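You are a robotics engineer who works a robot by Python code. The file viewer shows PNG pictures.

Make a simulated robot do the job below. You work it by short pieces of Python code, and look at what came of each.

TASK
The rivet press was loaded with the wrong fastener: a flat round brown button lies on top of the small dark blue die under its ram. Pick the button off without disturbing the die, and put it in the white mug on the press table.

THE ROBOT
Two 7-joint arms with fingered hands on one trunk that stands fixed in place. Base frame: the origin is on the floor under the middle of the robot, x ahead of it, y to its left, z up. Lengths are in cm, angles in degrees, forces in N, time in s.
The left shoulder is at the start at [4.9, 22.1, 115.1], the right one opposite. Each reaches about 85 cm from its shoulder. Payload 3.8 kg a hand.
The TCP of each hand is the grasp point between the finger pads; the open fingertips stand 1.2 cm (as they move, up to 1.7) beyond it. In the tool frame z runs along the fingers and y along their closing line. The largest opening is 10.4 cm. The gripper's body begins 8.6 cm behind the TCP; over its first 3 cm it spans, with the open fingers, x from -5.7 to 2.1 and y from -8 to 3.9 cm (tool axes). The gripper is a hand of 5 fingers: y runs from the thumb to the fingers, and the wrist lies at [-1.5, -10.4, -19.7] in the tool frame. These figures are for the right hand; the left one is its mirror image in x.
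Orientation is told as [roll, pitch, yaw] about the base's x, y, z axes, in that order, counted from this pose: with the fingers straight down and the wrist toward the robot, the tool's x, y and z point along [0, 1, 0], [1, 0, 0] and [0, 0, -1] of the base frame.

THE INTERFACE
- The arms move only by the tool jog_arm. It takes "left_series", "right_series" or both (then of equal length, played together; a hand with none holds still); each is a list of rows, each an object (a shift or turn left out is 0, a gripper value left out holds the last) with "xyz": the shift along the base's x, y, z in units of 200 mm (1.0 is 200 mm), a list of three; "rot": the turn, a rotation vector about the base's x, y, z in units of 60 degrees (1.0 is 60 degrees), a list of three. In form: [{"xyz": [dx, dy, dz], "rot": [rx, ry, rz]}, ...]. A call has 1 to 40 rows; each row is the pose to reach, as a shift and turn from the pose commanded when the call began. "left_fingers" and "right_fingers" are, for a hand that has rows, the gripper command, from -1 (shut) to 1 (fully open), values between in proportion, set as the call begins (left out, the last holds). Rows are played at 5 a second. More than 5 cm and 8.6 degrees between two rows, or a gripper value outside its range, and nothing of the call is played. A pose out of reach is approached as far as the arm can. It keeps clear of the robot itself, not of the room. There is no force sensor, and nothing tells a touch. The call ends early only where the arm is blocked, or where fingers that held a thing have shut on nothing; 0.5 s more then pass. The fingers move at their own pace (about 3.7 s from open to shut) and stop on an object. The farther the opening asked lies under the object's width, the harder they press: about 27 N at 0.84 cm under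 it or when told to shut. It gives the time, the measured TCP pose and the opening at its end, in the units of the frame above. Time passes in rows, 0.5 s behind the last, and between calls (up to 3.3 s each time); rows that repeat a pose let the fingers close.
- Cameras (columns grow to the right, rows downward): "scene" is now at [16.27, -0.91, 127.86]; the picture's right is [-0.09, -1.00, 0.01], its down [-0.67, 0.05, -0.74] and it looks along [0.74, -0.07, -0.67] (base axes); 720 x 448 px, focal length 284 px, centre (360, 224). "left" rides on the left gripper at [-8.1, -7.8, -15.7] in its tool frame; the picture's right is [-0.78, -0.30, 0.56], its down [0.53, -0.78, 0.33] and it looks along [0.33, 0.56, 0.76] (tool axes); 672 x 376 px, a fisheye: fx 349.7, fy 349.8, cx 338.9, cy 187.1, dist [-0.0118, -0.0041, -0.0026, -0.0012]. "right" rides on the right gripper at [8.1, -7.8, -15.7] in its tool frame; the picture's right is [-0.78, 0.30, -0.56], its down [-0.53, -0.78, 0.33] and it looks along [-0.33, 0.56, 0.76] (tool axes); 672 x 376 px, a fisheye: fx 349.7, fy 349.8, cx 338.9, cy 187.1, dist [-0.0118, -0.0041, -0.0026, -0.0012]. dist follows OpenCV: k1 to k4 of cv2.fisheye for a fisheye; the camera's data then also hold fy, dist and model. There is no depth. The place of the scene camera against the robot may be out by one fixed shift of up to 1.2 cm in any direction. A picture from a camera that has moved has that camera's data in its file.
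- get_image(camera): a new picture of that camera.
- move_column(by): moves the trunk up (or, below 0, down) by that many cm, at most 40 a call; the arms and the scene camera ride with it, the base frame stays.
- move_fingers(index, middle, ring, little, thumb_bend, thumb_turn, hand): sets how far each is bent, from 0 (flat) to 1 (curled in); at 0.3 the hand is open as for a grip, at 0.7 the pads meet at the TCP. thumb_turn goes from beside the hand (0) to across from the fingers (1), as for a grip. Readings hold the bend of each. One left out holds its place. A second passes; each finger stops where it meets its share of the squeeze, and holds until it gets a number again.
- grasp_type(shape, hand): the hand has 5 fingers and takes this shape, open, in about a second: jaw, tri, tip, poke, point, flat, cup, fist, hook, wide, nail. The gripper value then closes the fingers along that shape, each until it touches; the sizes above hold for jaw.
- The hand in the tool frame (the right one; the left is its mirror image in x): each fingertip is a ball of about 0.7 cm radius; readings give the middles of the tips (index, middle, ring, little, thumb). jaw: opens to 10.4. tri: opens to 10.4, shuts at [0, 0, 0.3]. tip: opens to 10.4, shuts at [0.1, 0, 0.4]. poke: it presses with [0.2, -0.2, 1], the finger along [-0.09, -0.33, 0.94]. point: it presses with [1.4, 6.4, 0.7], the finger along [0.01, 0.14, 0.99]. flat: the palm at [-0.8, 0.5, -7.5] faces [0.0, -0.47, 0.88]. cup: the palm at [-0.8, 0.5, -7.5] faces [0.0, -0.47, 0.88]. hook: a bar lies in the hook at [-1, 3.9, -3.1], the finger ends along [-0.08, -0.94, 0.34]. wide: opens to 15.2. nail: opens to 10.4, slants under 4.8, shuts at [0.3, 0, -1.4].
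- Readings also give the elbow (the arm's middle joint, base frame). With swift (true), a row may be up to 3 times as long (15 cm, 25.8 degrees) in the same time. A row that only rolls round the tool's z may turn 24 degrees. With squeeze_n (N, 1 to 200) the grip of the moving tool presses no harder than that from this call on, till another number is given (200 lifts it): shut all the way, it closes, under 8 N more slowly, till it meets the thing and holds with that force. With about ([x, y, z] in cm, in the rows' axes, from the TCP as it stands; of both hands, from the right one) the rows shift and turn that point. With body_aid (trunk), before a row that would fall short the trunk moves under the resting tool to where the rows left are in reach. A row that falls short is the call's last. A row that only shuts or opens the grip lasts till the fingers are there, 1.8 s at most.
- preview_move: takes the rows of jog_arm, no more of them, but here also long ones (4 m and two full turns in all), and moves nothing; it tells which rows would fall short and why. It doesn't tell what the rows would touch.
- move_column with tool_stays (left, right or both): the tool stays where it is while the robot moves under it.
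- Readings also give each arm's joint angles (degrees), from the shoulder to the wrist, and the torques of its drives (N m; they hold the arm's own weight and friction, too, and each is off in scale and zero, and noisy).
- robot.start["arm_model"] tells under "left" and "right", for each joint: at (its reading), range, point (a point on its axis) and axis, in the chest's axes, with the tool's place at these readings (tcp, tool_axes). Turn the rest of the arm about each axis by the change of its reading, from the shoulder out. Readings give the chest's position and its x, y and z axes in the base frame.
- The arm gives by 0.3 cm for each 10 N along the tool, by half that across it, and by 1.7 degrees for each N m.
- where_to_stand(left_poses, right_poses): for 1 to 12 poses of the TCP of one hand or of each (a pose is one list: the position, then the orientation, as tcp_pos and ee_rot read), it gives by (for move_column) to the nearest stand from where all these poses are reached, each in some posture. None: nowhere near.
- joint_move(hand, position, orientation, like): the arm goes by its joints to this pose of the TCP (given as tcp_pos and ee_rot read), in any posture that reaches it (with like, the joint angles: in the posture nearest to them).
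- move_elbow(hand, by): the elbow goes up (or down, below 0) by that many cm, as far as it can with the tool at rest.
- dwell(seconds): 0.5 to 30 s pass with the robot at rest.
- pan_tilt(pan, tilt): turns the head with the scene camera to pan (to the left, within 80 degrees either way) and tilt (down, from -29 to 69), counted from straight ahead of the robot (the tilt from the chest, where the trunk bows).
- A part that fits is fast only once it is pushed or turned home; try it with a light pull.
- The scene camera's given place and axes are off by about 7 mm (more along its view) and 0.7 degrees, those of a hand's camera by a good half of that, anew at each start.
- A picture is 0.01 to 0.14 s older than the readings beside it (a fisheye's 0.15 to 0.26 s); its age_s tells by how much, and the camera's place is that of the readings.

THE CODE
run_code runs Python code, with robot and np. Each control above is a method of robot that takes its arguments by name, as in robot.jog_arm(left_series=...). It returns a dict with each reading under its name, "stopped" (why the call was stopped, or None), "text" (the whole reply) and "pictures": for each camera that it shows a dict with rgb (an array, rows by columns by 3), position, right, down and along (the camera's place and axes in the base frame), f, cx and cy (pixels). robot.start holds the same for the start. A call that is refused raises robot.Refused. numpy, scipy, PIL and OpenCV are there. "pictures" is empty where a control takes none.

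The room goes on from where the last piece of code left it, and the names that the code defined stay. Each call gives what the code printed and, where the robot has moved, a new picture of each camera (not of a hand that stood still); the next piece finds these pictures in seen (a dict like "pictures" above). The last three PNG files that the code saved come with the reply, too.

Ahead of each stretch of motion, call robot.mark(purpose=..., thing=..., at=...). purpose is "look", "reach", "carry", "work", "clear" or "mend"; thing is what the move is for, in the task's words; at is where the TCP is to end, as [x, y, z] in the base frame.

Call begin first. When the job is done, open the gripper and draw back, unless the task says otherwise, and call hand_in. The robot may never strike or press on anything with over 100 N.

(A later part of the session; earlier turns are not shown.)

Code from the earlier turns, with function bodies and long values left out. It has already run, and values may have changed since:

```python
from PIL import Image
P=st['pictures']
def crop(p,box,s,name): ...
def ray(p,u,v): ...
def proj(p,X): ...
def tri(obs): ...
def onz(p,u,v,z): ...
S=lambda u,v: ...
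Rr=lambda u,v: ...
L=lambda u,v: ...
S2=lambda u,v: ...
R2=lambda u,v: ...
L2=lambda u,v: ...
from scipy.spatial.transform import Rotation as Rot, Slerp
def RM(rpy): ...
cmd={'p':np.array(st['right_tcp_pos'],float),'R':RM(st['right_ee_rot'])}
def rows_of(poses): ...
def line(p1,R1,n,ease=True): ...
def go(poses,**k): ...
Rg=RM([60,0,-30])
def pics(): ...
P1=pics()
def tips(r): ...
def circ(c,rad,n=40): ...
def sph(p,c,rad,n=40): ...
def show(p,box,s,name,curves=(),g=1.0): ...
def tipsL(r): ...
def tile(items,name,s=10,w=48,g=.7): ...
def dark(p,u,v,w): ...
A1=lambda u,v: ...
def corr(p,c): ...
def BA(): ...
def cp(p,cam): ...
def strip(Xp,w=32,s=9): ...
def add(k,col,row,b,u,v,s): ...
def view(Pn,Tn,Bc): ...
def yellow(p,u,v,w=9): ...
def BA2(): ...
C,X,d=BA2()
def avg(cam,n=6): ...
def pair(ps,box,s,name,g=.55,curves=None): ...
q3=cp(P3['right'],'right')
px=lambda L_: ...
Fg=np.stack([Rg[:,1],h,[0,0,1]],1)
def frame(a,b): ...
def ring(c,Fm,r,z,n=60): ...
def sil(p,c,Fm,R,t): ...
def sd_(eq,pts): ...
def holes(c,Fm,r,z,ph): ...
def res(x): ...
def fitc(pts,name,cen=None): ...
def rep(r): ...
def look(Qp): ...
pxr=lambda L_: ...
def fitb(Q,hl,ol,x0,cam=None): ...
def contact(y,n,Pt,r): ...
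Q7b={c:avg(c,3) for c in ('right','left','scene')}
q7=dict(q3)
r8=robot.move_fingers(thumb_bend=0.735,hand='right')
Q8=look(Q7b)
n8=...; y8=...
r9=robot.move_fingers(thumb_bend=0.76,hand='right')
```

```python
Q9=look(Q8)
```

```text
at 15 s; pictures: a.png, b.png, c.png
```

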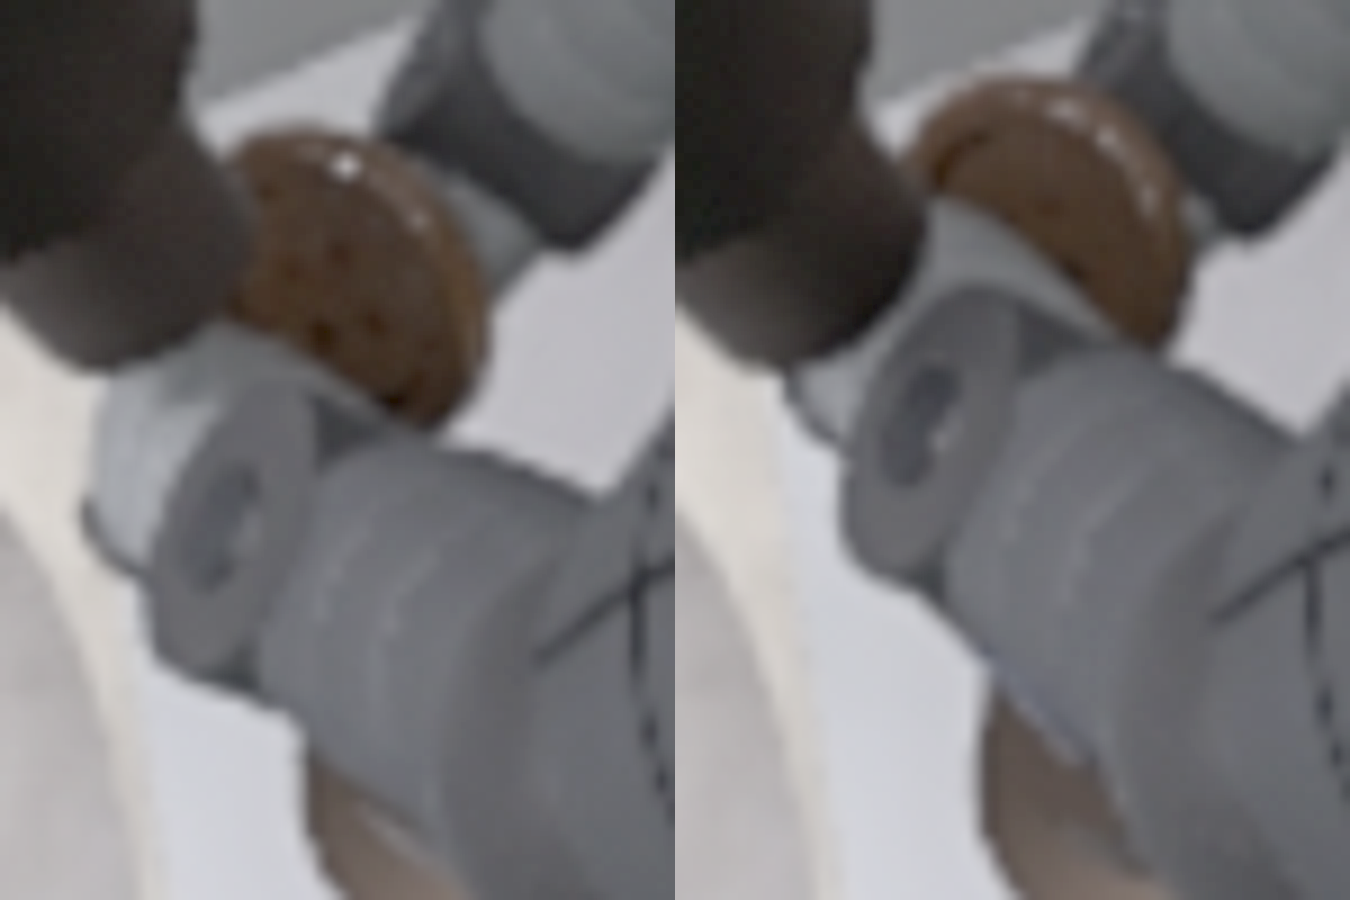

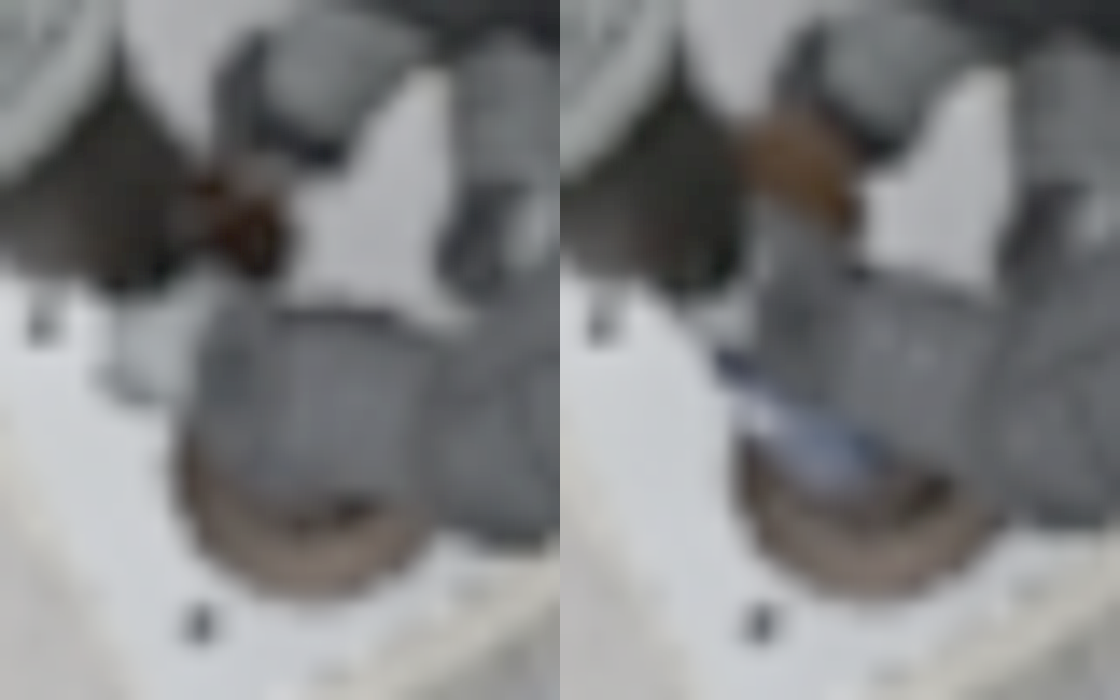

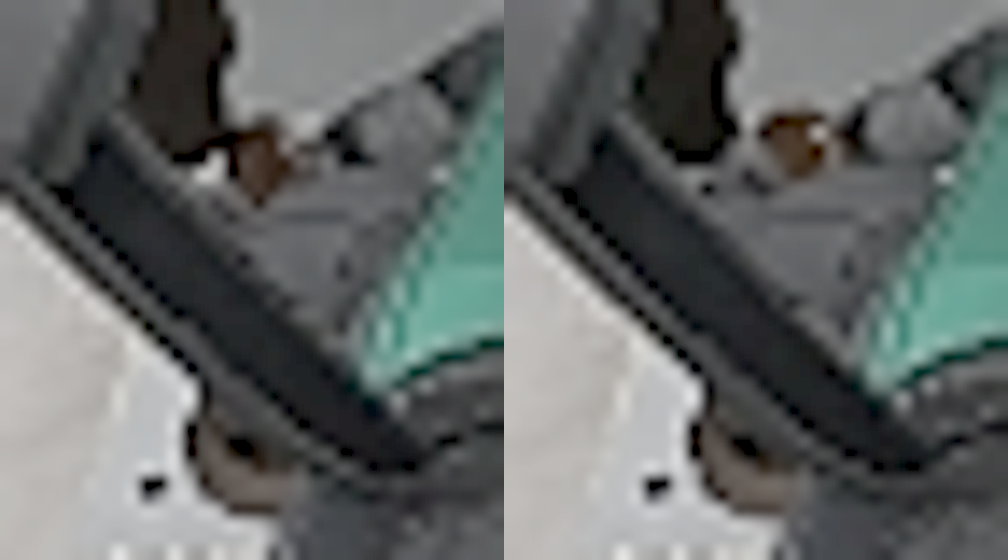

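```python
M=X['mug'].copy()
ims=[]
for p,cam in ((P1['scene'],'scene'),(P['right'],'right'),(P['left'],'left'),(P1['right'],'right')):
    q=cp(p,cam);u,v=proj(q,M)[0];w=84 if p is P1['right'] else 60;box=(int(u)-w//2,int(v)-w//2,int(u)+w//2,int(v)+w//2)
    show(q,box,420//w,'/tmp/t.bmp',[circ(M,4.0)],.8);ims.append(np.array(Image.open('/tmp/t.bmp')))
Image.fromarray(np.vstack([np.hstack(ims[:2]),np.hstack(ims[2:])])).save('a.png')
from scipy.interpolate import PchipInterpolator
Rm=RM([25,-12,-10]); bt=np.array([0.7,0.6,0.1])
end=M+[0,0,0.5]-Rm@bt
p0=cmd['p'].copy()
out=[(p0+Fg@[c,a,z],Rg) for c,a,z in ((.03,-.25,0),(.1,-.8,0),(.2,-1.6,0),(.35,-2.6,.15),(.5,-3.7,.5))]
W=np.array([out[-1][0],[58.6,14.5,85.5],[59.3,5,90],[61.5,-5,91.8],[end[0]-.2,end[1]+1,90.5],end+[0,0,2],end])
tt=[0,3,7,11,15,18,21];sp=PchipInterpolator(tt,W);sl=Slerp([0,1],Rot.from_matrix([Rg,Rm]))
rest=[(sp(i),sl(.5-.5*np.cos(np.pi*np.clip((i-1)/15,0,1))).as_matrix()) for i in range(1,22)]
print(M,end);print(np.array([a for a,_ in out+rest]).round(1))
print(robot.preview_move(right_series=rows_of(out+rest))['text'])
```

```text
[ 63.95727355 -12.44506297  85.47603638] [ 63.30381311 -13.01695638  85.65057152]
[[ 60.5  22.5  82.7]
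 [ 60.3  21.9  82.7]
 [ 59.9  21.2  82.7]
 [ 59.6  20.3  82.8]
 [ 59.1  19.2  83.2]
 [ 58.9  17.9  83.9]
 [ 58.7  16.3  84.6]
 [ 58.6  14.5  85.5]
 [ 58.7  12.4  86.6]
 [ 58.8  10.   87.9]
 [ 59.    7.5  89.1]
 [ 59.3   5.   90. ]
 [ 59.7   2.5  90.6]
 [ 60.3  -0.2  91.2]
 [ 60.9  -2.7  91.6]
 [ 61.5  -5.   91.8]
 [ 62.   -7.2  91.7]
 [ 62.5  -9.3  91.4]
 [ 62.9 -11.   91. ]
 [ 63.1 -12.   90.5]
 [ 63.2 -12.5  89.7]
 [ 63.3 -12.9  88.6]
 [ 63.3 -13.   87.7]
 [ 63.3 -13.   86.9]
 [ 63.3 -13.   86.2]
 [ 63.3 -13.   85.7]]
every row is in reach
right fingertips at the last pose, as now bent (base frame): [[65.0, -13.1, 85.8], [61.7, -15.8, 90.1], [61.0, -17.5, 90.1], [60.7, -18.7, 90.0], [63.8, -12.2, 86.3]]
at 15 s; pictures: scene, a.png
```

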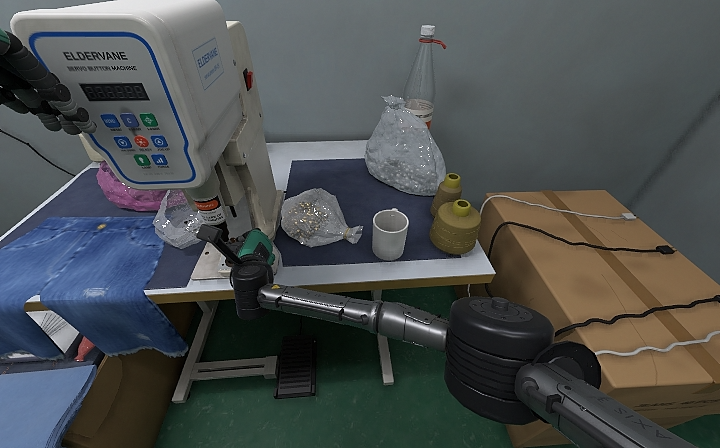

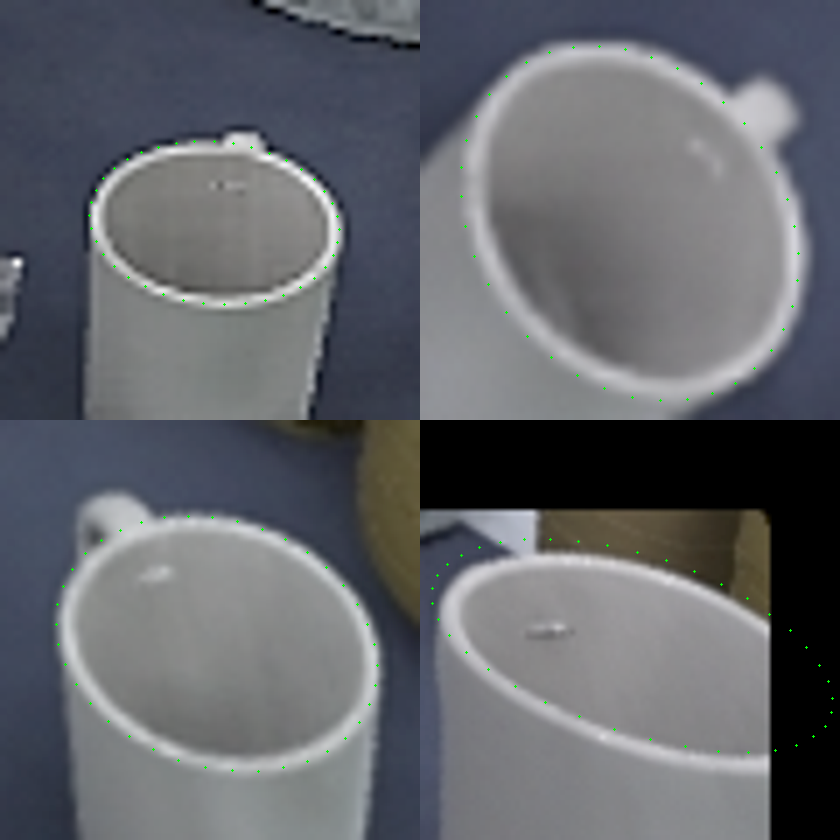

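```python
robot.mark(purpose='carry',thing='brown button',at=end.round(2).tolist())
r10=go(out)
T10=rep(r10)
Q10={c:avg(c,3) for c in ('right','left','scene')}
q=cp(Q10['right'],'right')
show(q,(250,190,390,325),8,'a.png',[sph(q,T10[0],.66),sph(q,T10[4],.78)],.7)
pair([P1['left'],Q10['left']],(418,156,468,206),14,'b.png')
```

```text
stopped None
time 16.6
right_tcp_pos [59.42, 19.19, 83.36]
right_ee_rot [60.0, 0.2, -30.0]
right_width 0.06
right_shape fingers
right_bend [0.63, 0.96, 0.99, 1.0, 0.74, 0.97]
right_fingertips [[0.05, 1.46, 0.43], [-0.84, -0.28, -5.29], [-2.56, -0.72, -6.07], [-3.61, -0.81, -6.57], [0.96, 0.31, -0.03]]
tips rel die [[ 2.05 -3.68  0.73]
 [ 0.91 -3.62  1.75]] sep 1.54
at 17 s; pictures: scene, right, a.png, b.png
```

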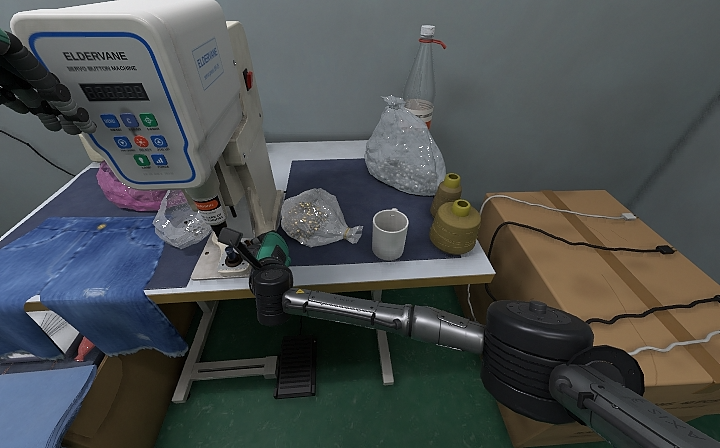

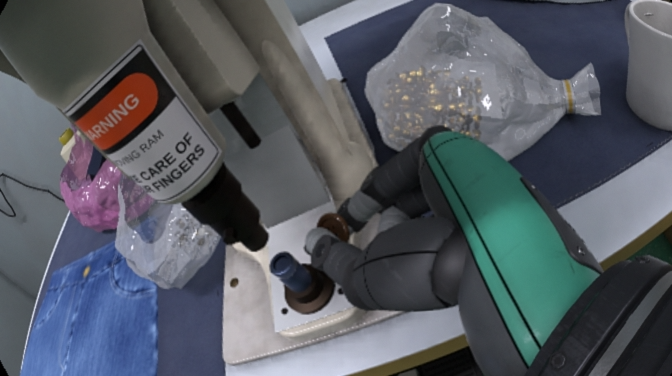

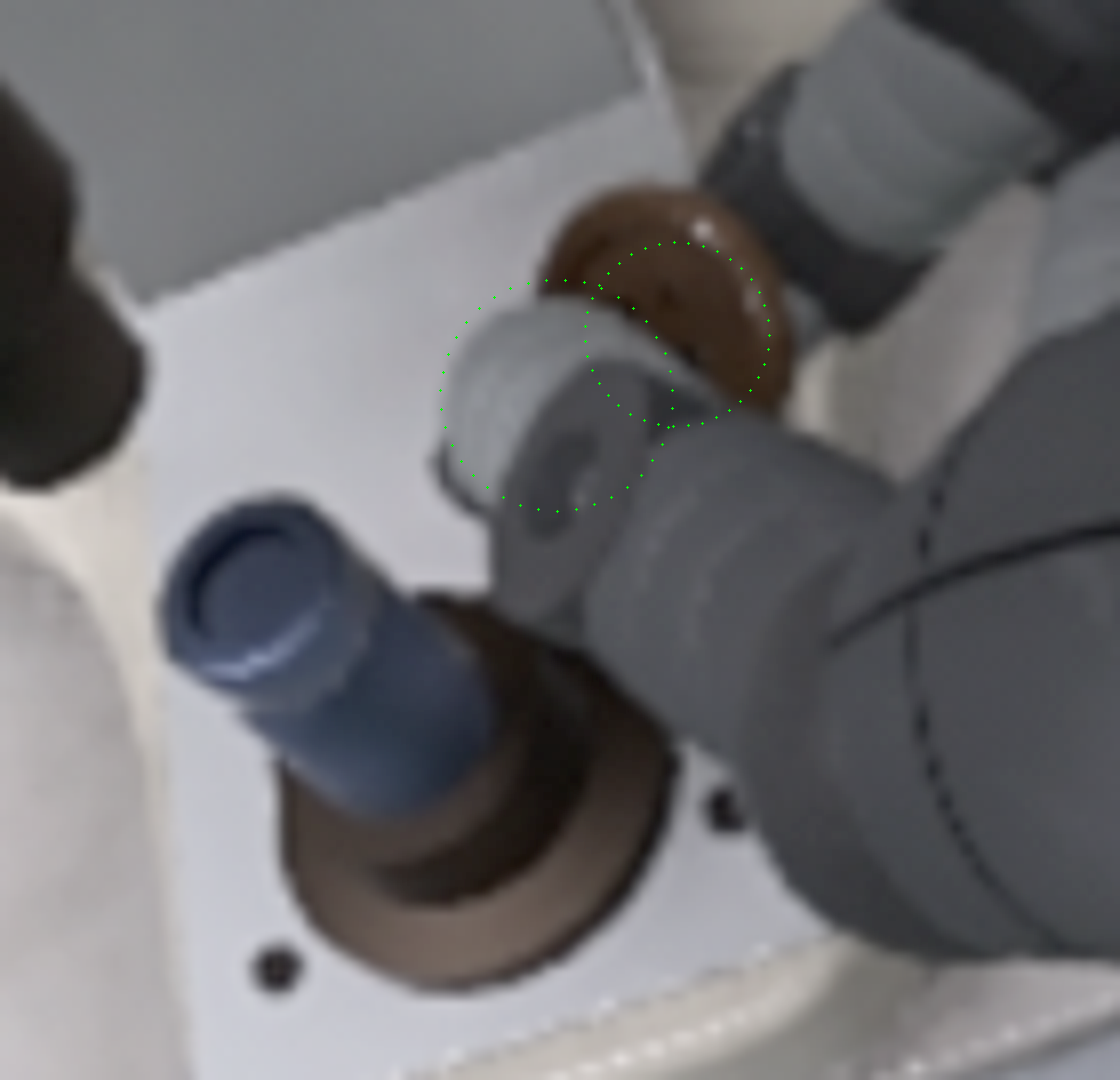

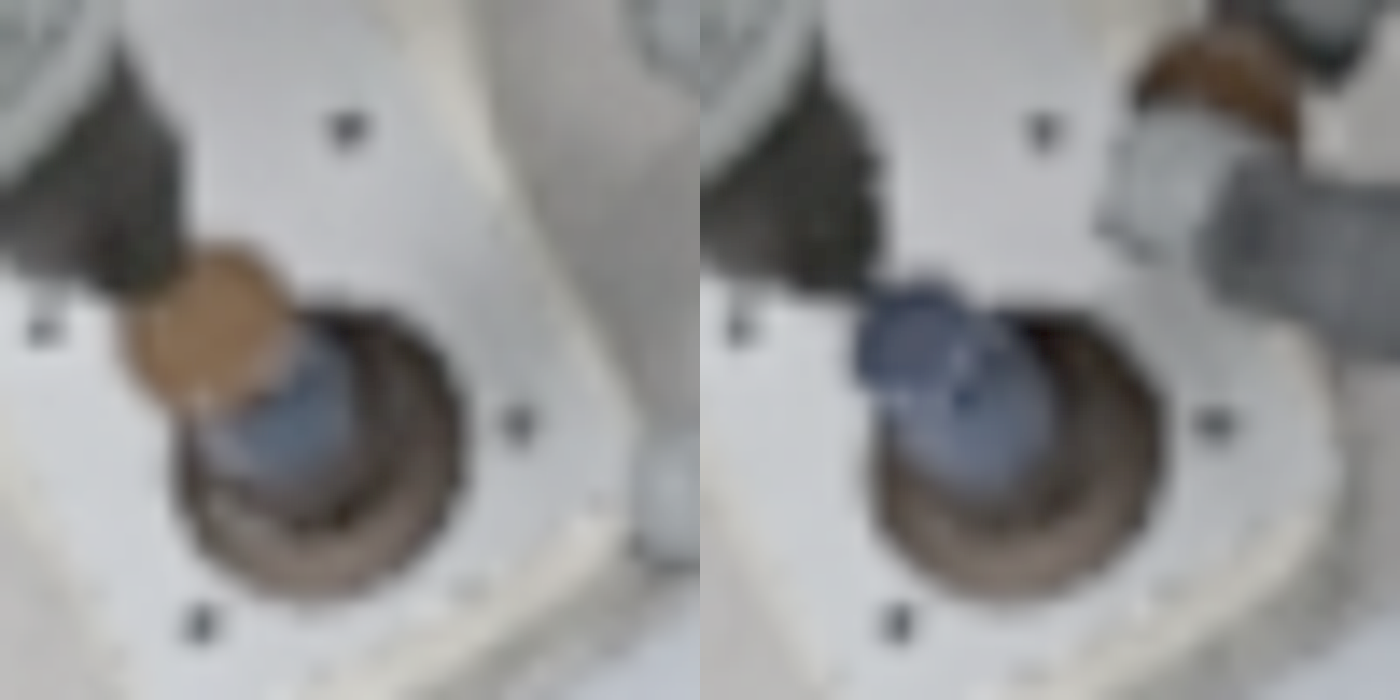

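```python
r11=go(rest)
T11=rep(r11);print(T11.round(1))
Q11={c:avg(c,2) for c in ('right','left','scene')}
q=cp(Q11['right'],'right')
show(q,(220,140,460,350),5,'a.png',[circ(M,4)],.8)
show(Q11['left'],(540,0,672,110),8,'b.png',g=.8)
```

```text
stopped None
time 21.2
right_tcp_pos [63.55, -13.02, 85.81]
right_ee_rot [25.2, -11.9, -10.2]
right_width 0.06
right_shape fingers
right_bend [0.63, 0.96, 0.99, 1.0, 0.74, 0.97]
right_fingertips [[0.05, 1.46, 0.43], [-0.84, -0.28, -5.29], [-2.56, -0.72, -6.07], [-3.61, -0.81, -6.57], [0.96, 0.31, -0.03]]
tips rel die [[ 21.61 -29.18   3.3 ]
 [ 20.19 -29.03   3.85]] sep 1.54
[[ 65.1 -13.1  85.8]
 [ 61.8 -15.8  90.1]
 [ 61.1 -17.6  90. ]
 [ 60.8 -18.7  90. ]
 [ 63.9 -12.2  86.3]]
at 21 s; pictures: scene, right, a.png, b.png
```

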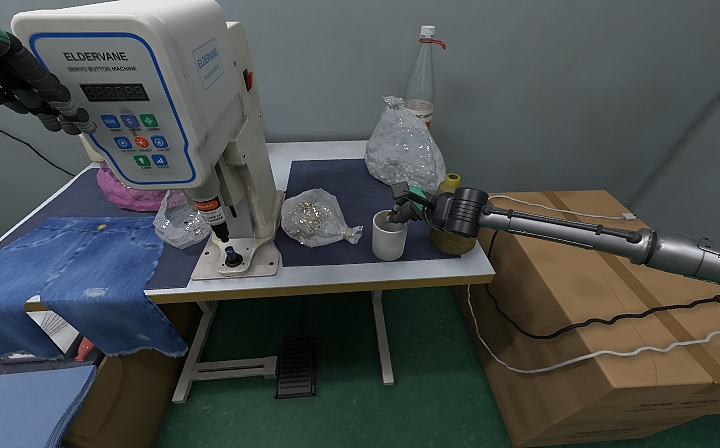

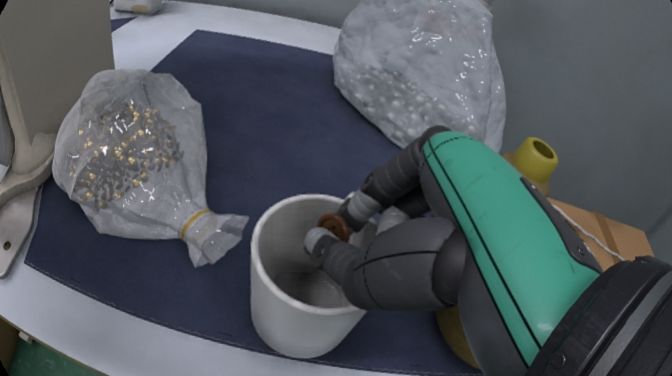

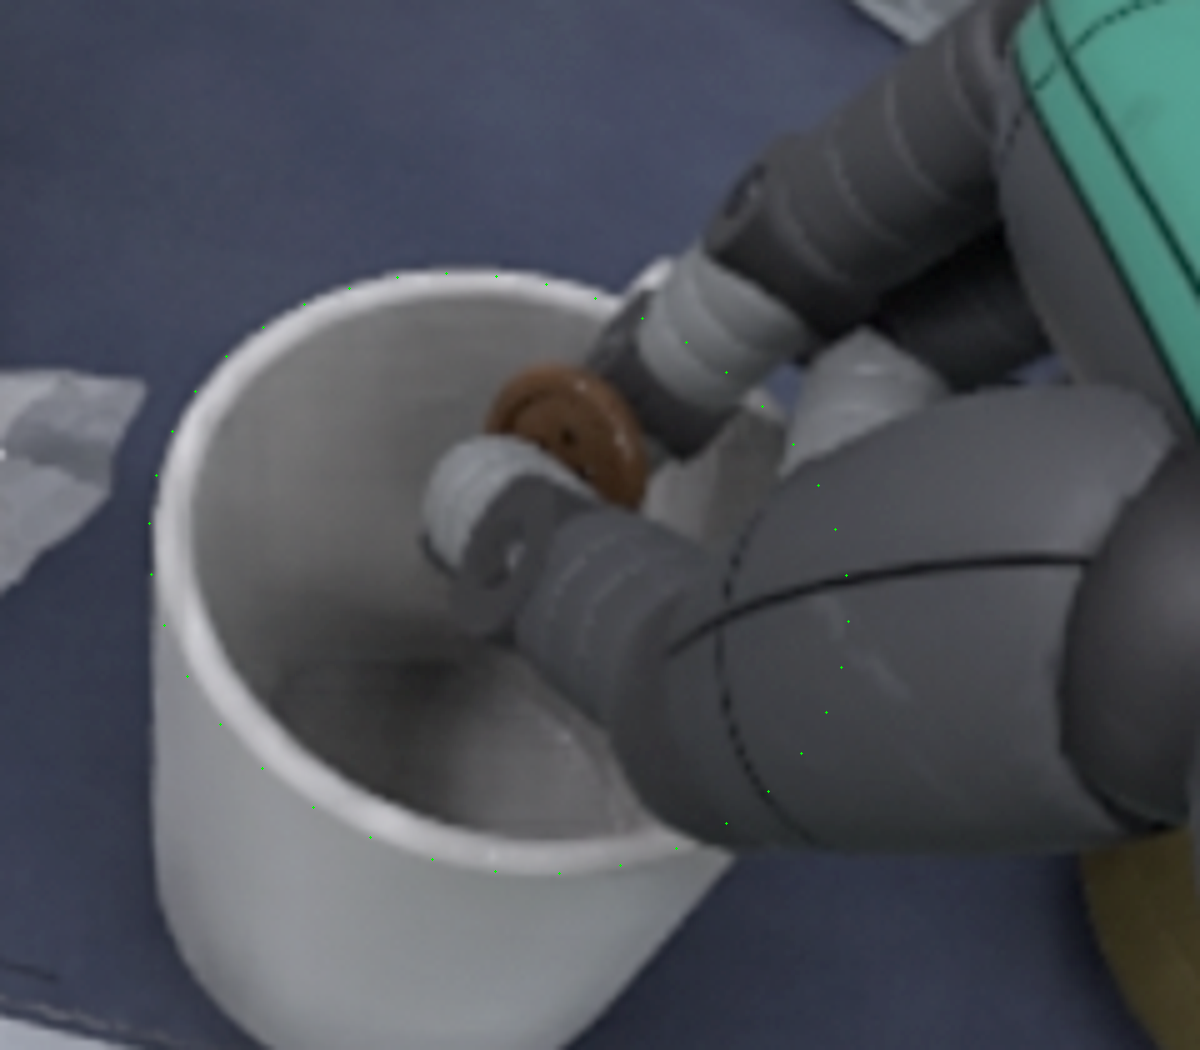

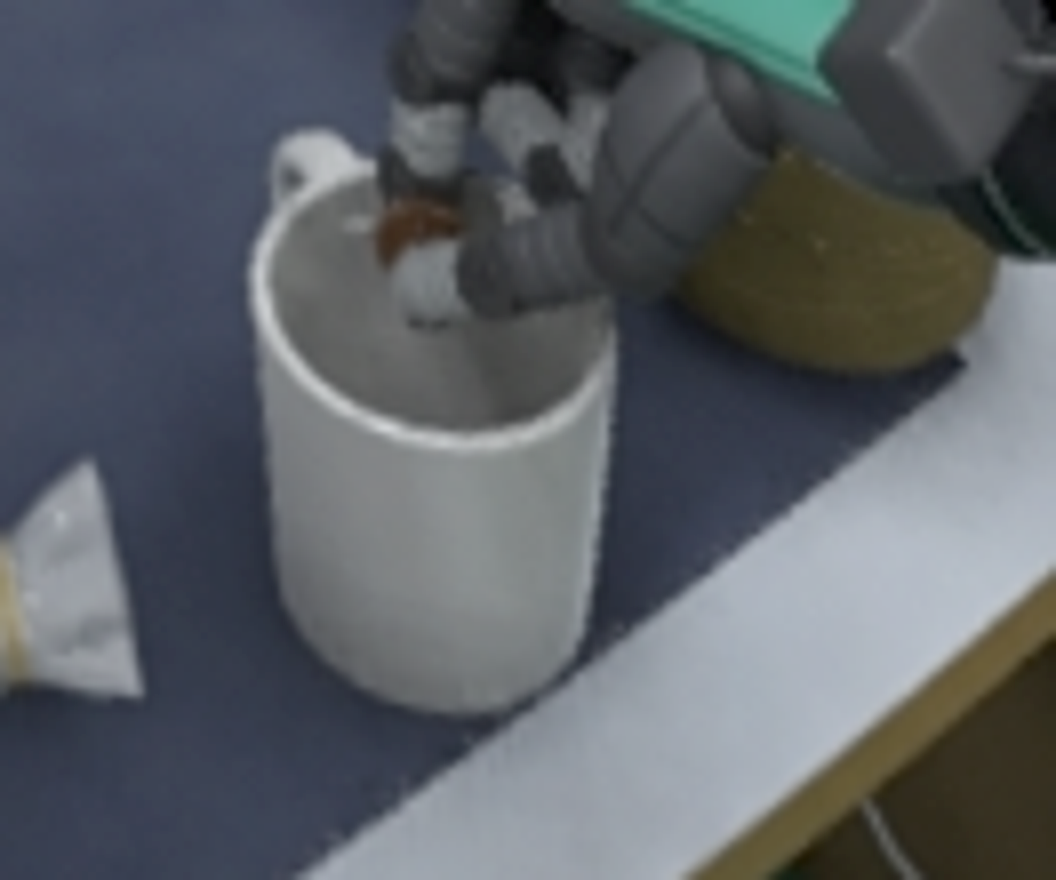

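```python
back=np.array([58.5,-15.5,98.0])
robot.mark(purpose='clear',thing='brown button',at=back.tolist())
r12=robot.move_fingers(index=0.54,thumb_bend=0.66,hand='right')
T12=rep(r12)
```

```text
stopped None
time 22.5
right_tcp_pos [63.43, -12.88, 85.77]
right_ee_rot [25.2, -11.9, -10.2]
right_width 1.76
right_shape fingers
right_bend [0.59, 0.96, 0.99, 1.0, 0.65, 0.97]
right_fingertips [[0.28, 1.98, 0.38], [-0.84, -0.28, -5.29], [-2.56, -0.72, -6.07], [-3.61, -0.81, -6.57], [0.84, -1.17, 0.31]]
tips rel die [[ 21.83 -28.78   3.51]
 [ 18.71 -29.4    3.15]] sep 3.2
at 22 s; pictures: scene, right
```

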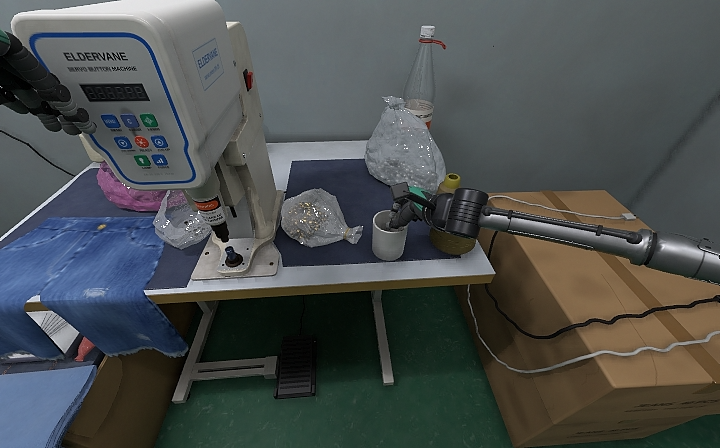

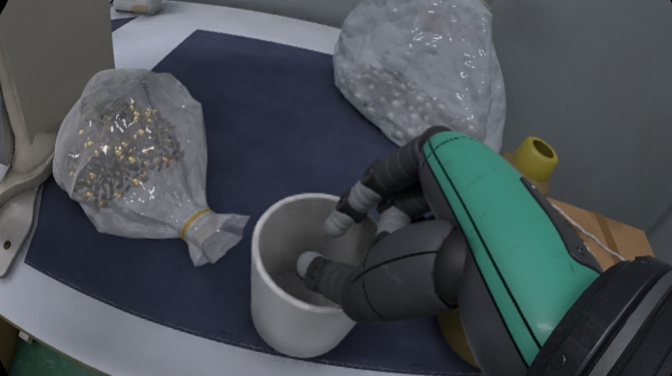

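```python
Q12={c:avg(c,2) for c in ('right','left')}
show(Q12['right'],(220,140,460,350),4,'a.png',g=.8)
show(Q12['left'],(540,0,672,110),6,'b.png',g=.8)
```

```text
at 22 s; pictures: a.png, b.png
```

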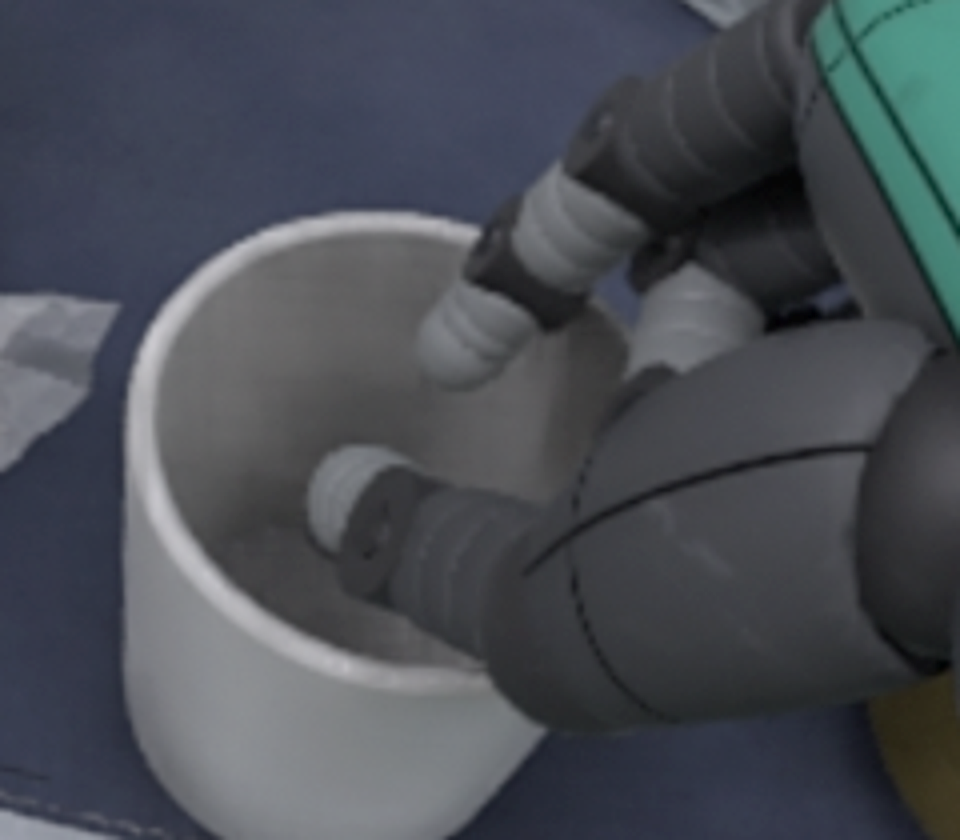

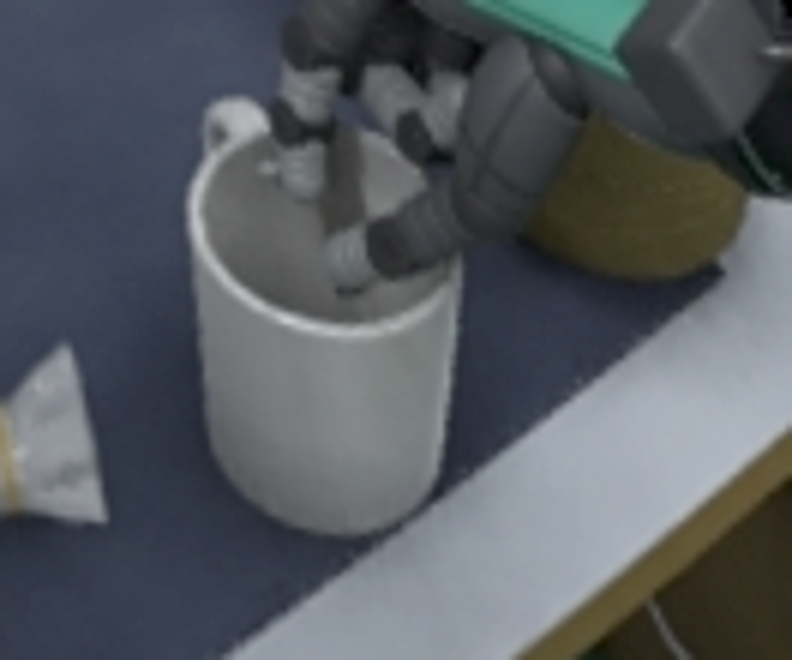

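```python
back=np.array([62.5,-13.3,99.0]);Rb=RM([22,12,-10])
sl=Slerp([0,1],Rot.from_matrix([cmd['R'],Rb]));p0=cmd['p'].copy()
ps=[(p0+(back-p0)*a,sl(b).as_matrix()) for a,b in zip((.08,.2,.35,.52,.68,.82,.93,1),(0,.05,.17,.36,.57,.77,.92,1))]
pv=robot.preview_move(right_series=rows_of(ps));print(pv['text'])
if 'every row is in reach' in pv['text']:
    robot.mark(purpose='clear',thing='white mug',at=back.tolist())
    r13=go(ps,right_fingers=1);rep(r13)
    Q13={c:avg(c,3) for c in ('right','left','scene')}
    q=cp(Q13['right'],'right');u,v=proj(q,M)[0].astype(int)
    show(q,(u-70,v-70,u+70,v+70),6,'a.png',[circ(M,4)],.8)
    pair([P['scene'],Q13['scene']],(210,228,255,278),14,'b.png')
    pair([P['left'],Q13['left']],(418,156,468,206),14,'c.png')
```

```text
every row is in reach
right fingertips at the last pose, as now bent (base frame): [[64.6, -13.2, 98.5], [62.8, -16.1, 103.8], [62.1, -17.9, 103.9], [61.8, -19.1, 104.0], [61.6, -12.3, 99.5]]
stopped None
time 24.6
right_tcp_pos [62.44, -13.33, 99.26]
right_ee_rot [22.1, 11.9, -10.1]
right_width 9.71
right_shape tip
right_bend [0.31, 0.93, 0.95, 0.96, 0.34, 0.97]
right_fingertips [[0.08, 5.65, 0.34], [-0.72, -0.34, -4.86], [-2.55, -0.87, -5.66], [-3.69, -0.94, -6.18], [0.13, -5.89, 0.23]]
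tips rel die [[ 24.54 -28.68  15.37]
 [ 13.95 -32.51  17.86]] sep 11.54
at 27 s; pictures: scene, right, a.png, b.png, c.png
```

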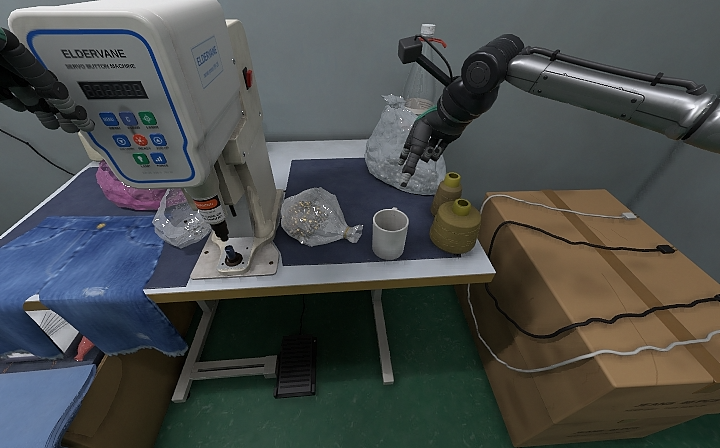

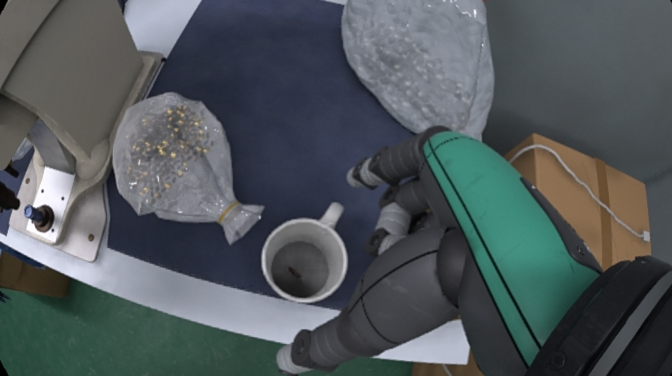

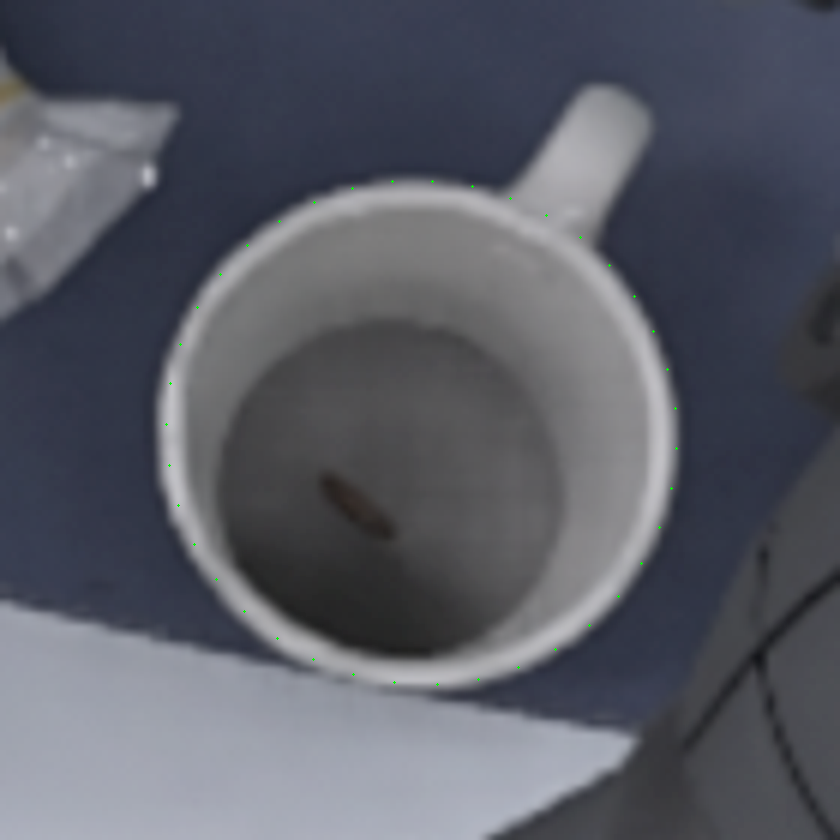

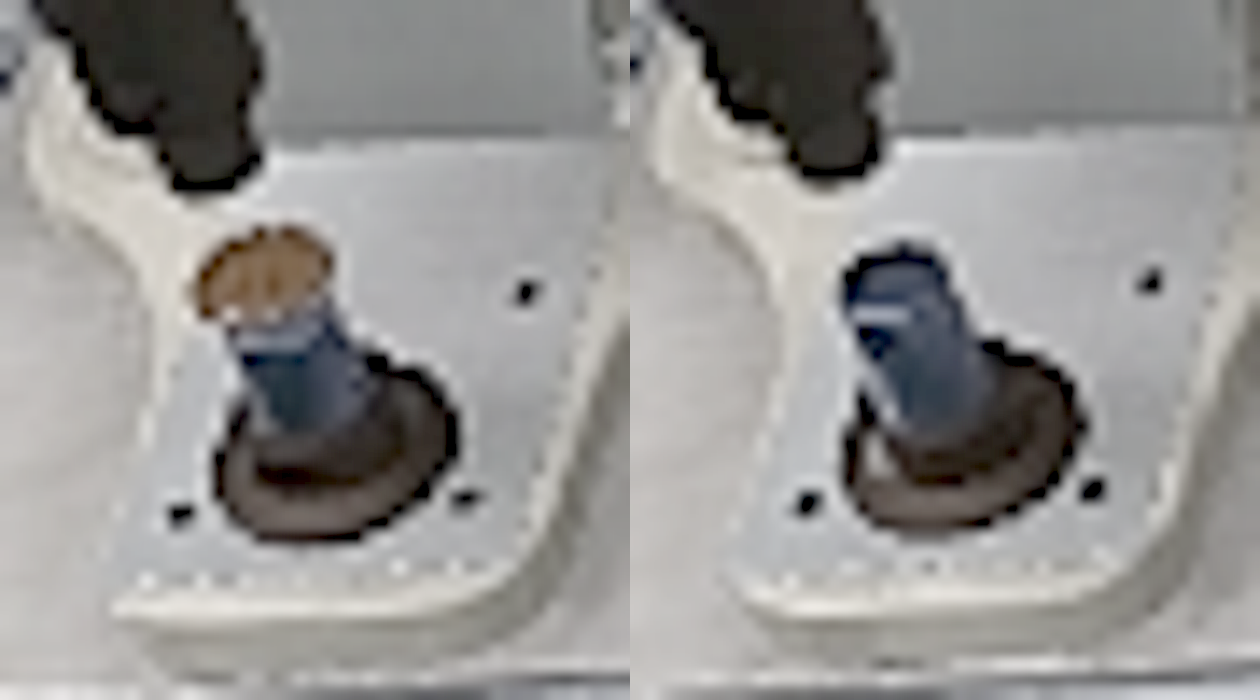

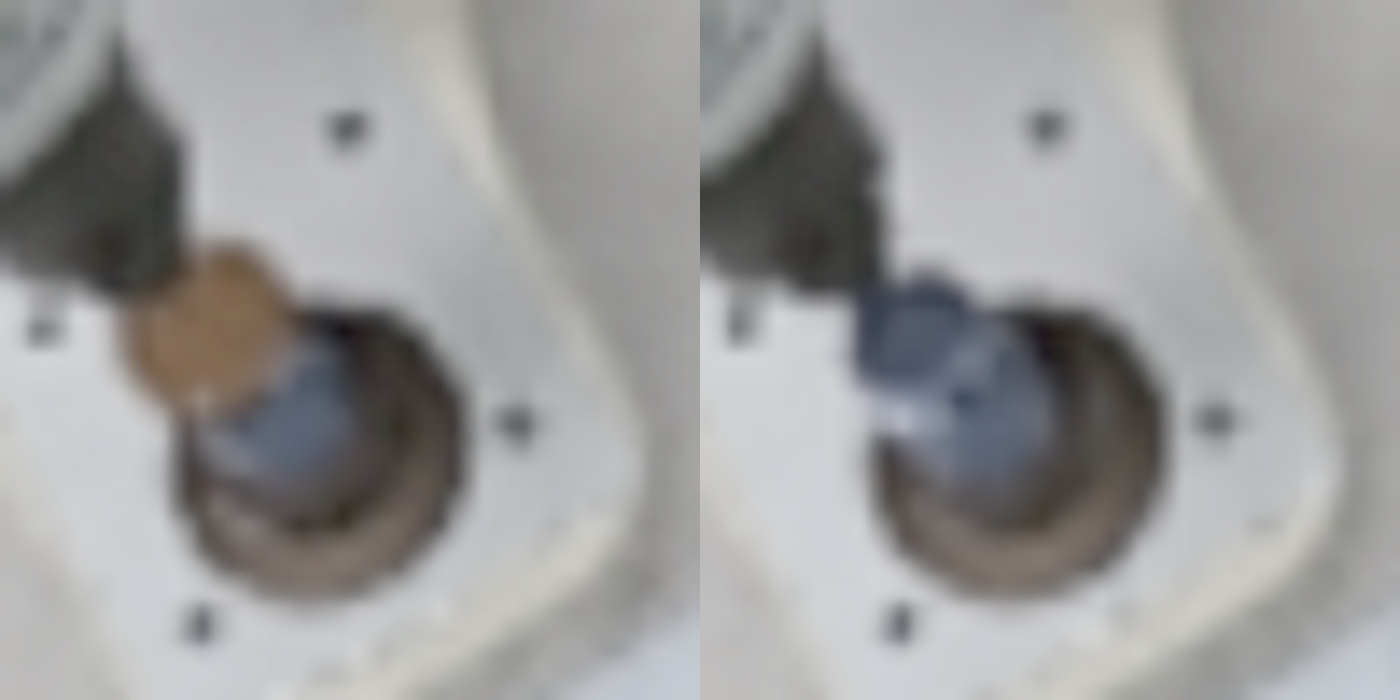

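```python
Q14={c:avg(c,3) for c in ('right','left','scene')}
pair([Q13['right'],Q14['right']],(270,235,340,305),9,'a.png',g=.6)
def al(p,ref):
    q=cp(p,'right');e=np.array(dark(p,*ref,4.5))-proj(q,X['hole_fl'])[0];q['cx']+=e[0];q['cy']+=e[1];return q
qa=al(P1['right'],(272.2,302.8));qb=al(Q10['right'],(284,310.5))
Bc=X['button'];cv=[ring(Bc,Fg,*k,n=30) for k in ((.78,-.3),(.85,-.78),(.92,-2.5),(2.05,-4.1))]
ims=[]
for q in (qa,qb):
    u,v=proj(q,Bc-[0,0,2])[0].astype(int);show(q,(u-40,v-38,u+40,v+44),9,'/tmp/t.bmp',cv,.55);ims.append(np.array(Image.open('/tmp/t.bmp')))
Image.fromarray(np.hstack(ims)).save('b.png')
show(Q14['right'],(5,185,75,250),12,'c.png',g=.6)
```

```text
at 31 s; pictures: a.png, b.png, c.png
```

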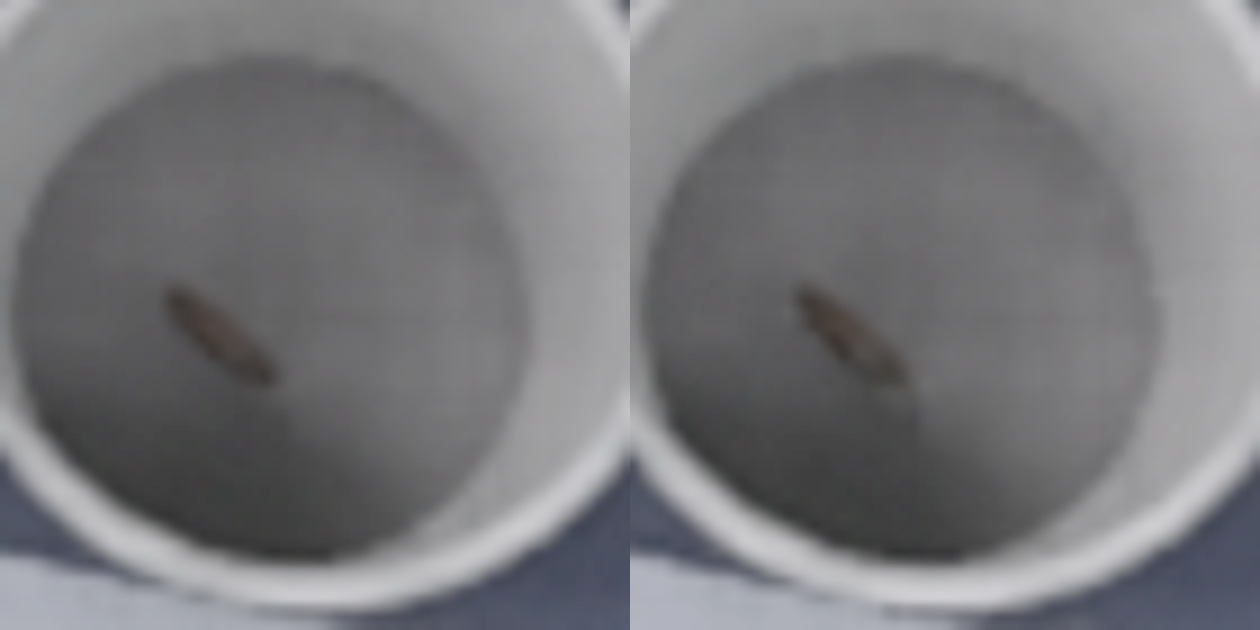

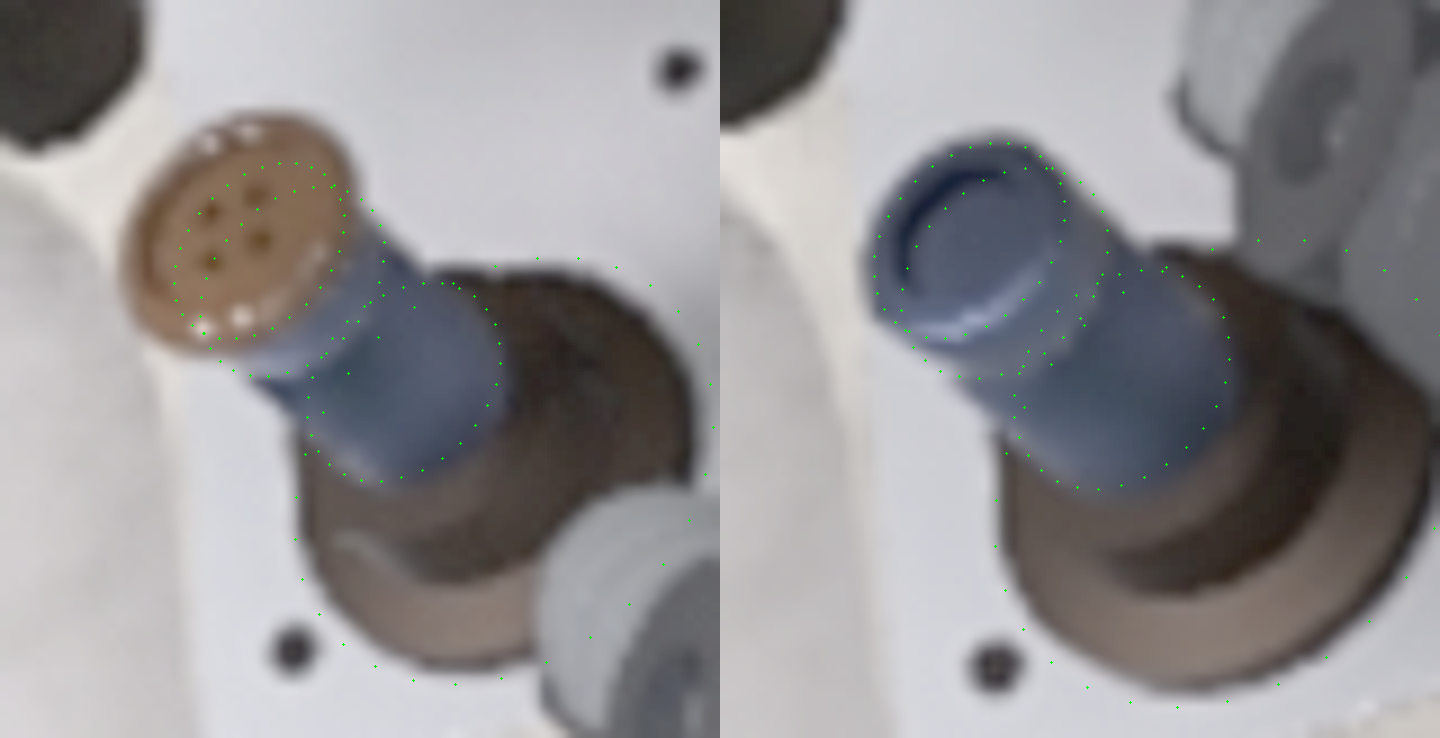

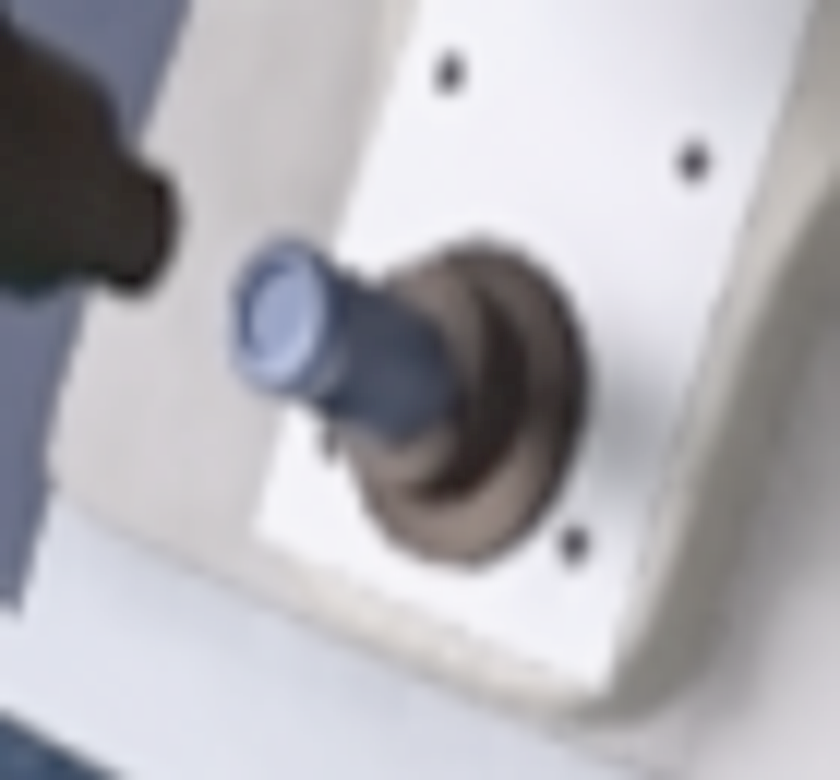

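Request:
hand_in()

```text
Handed in.
```

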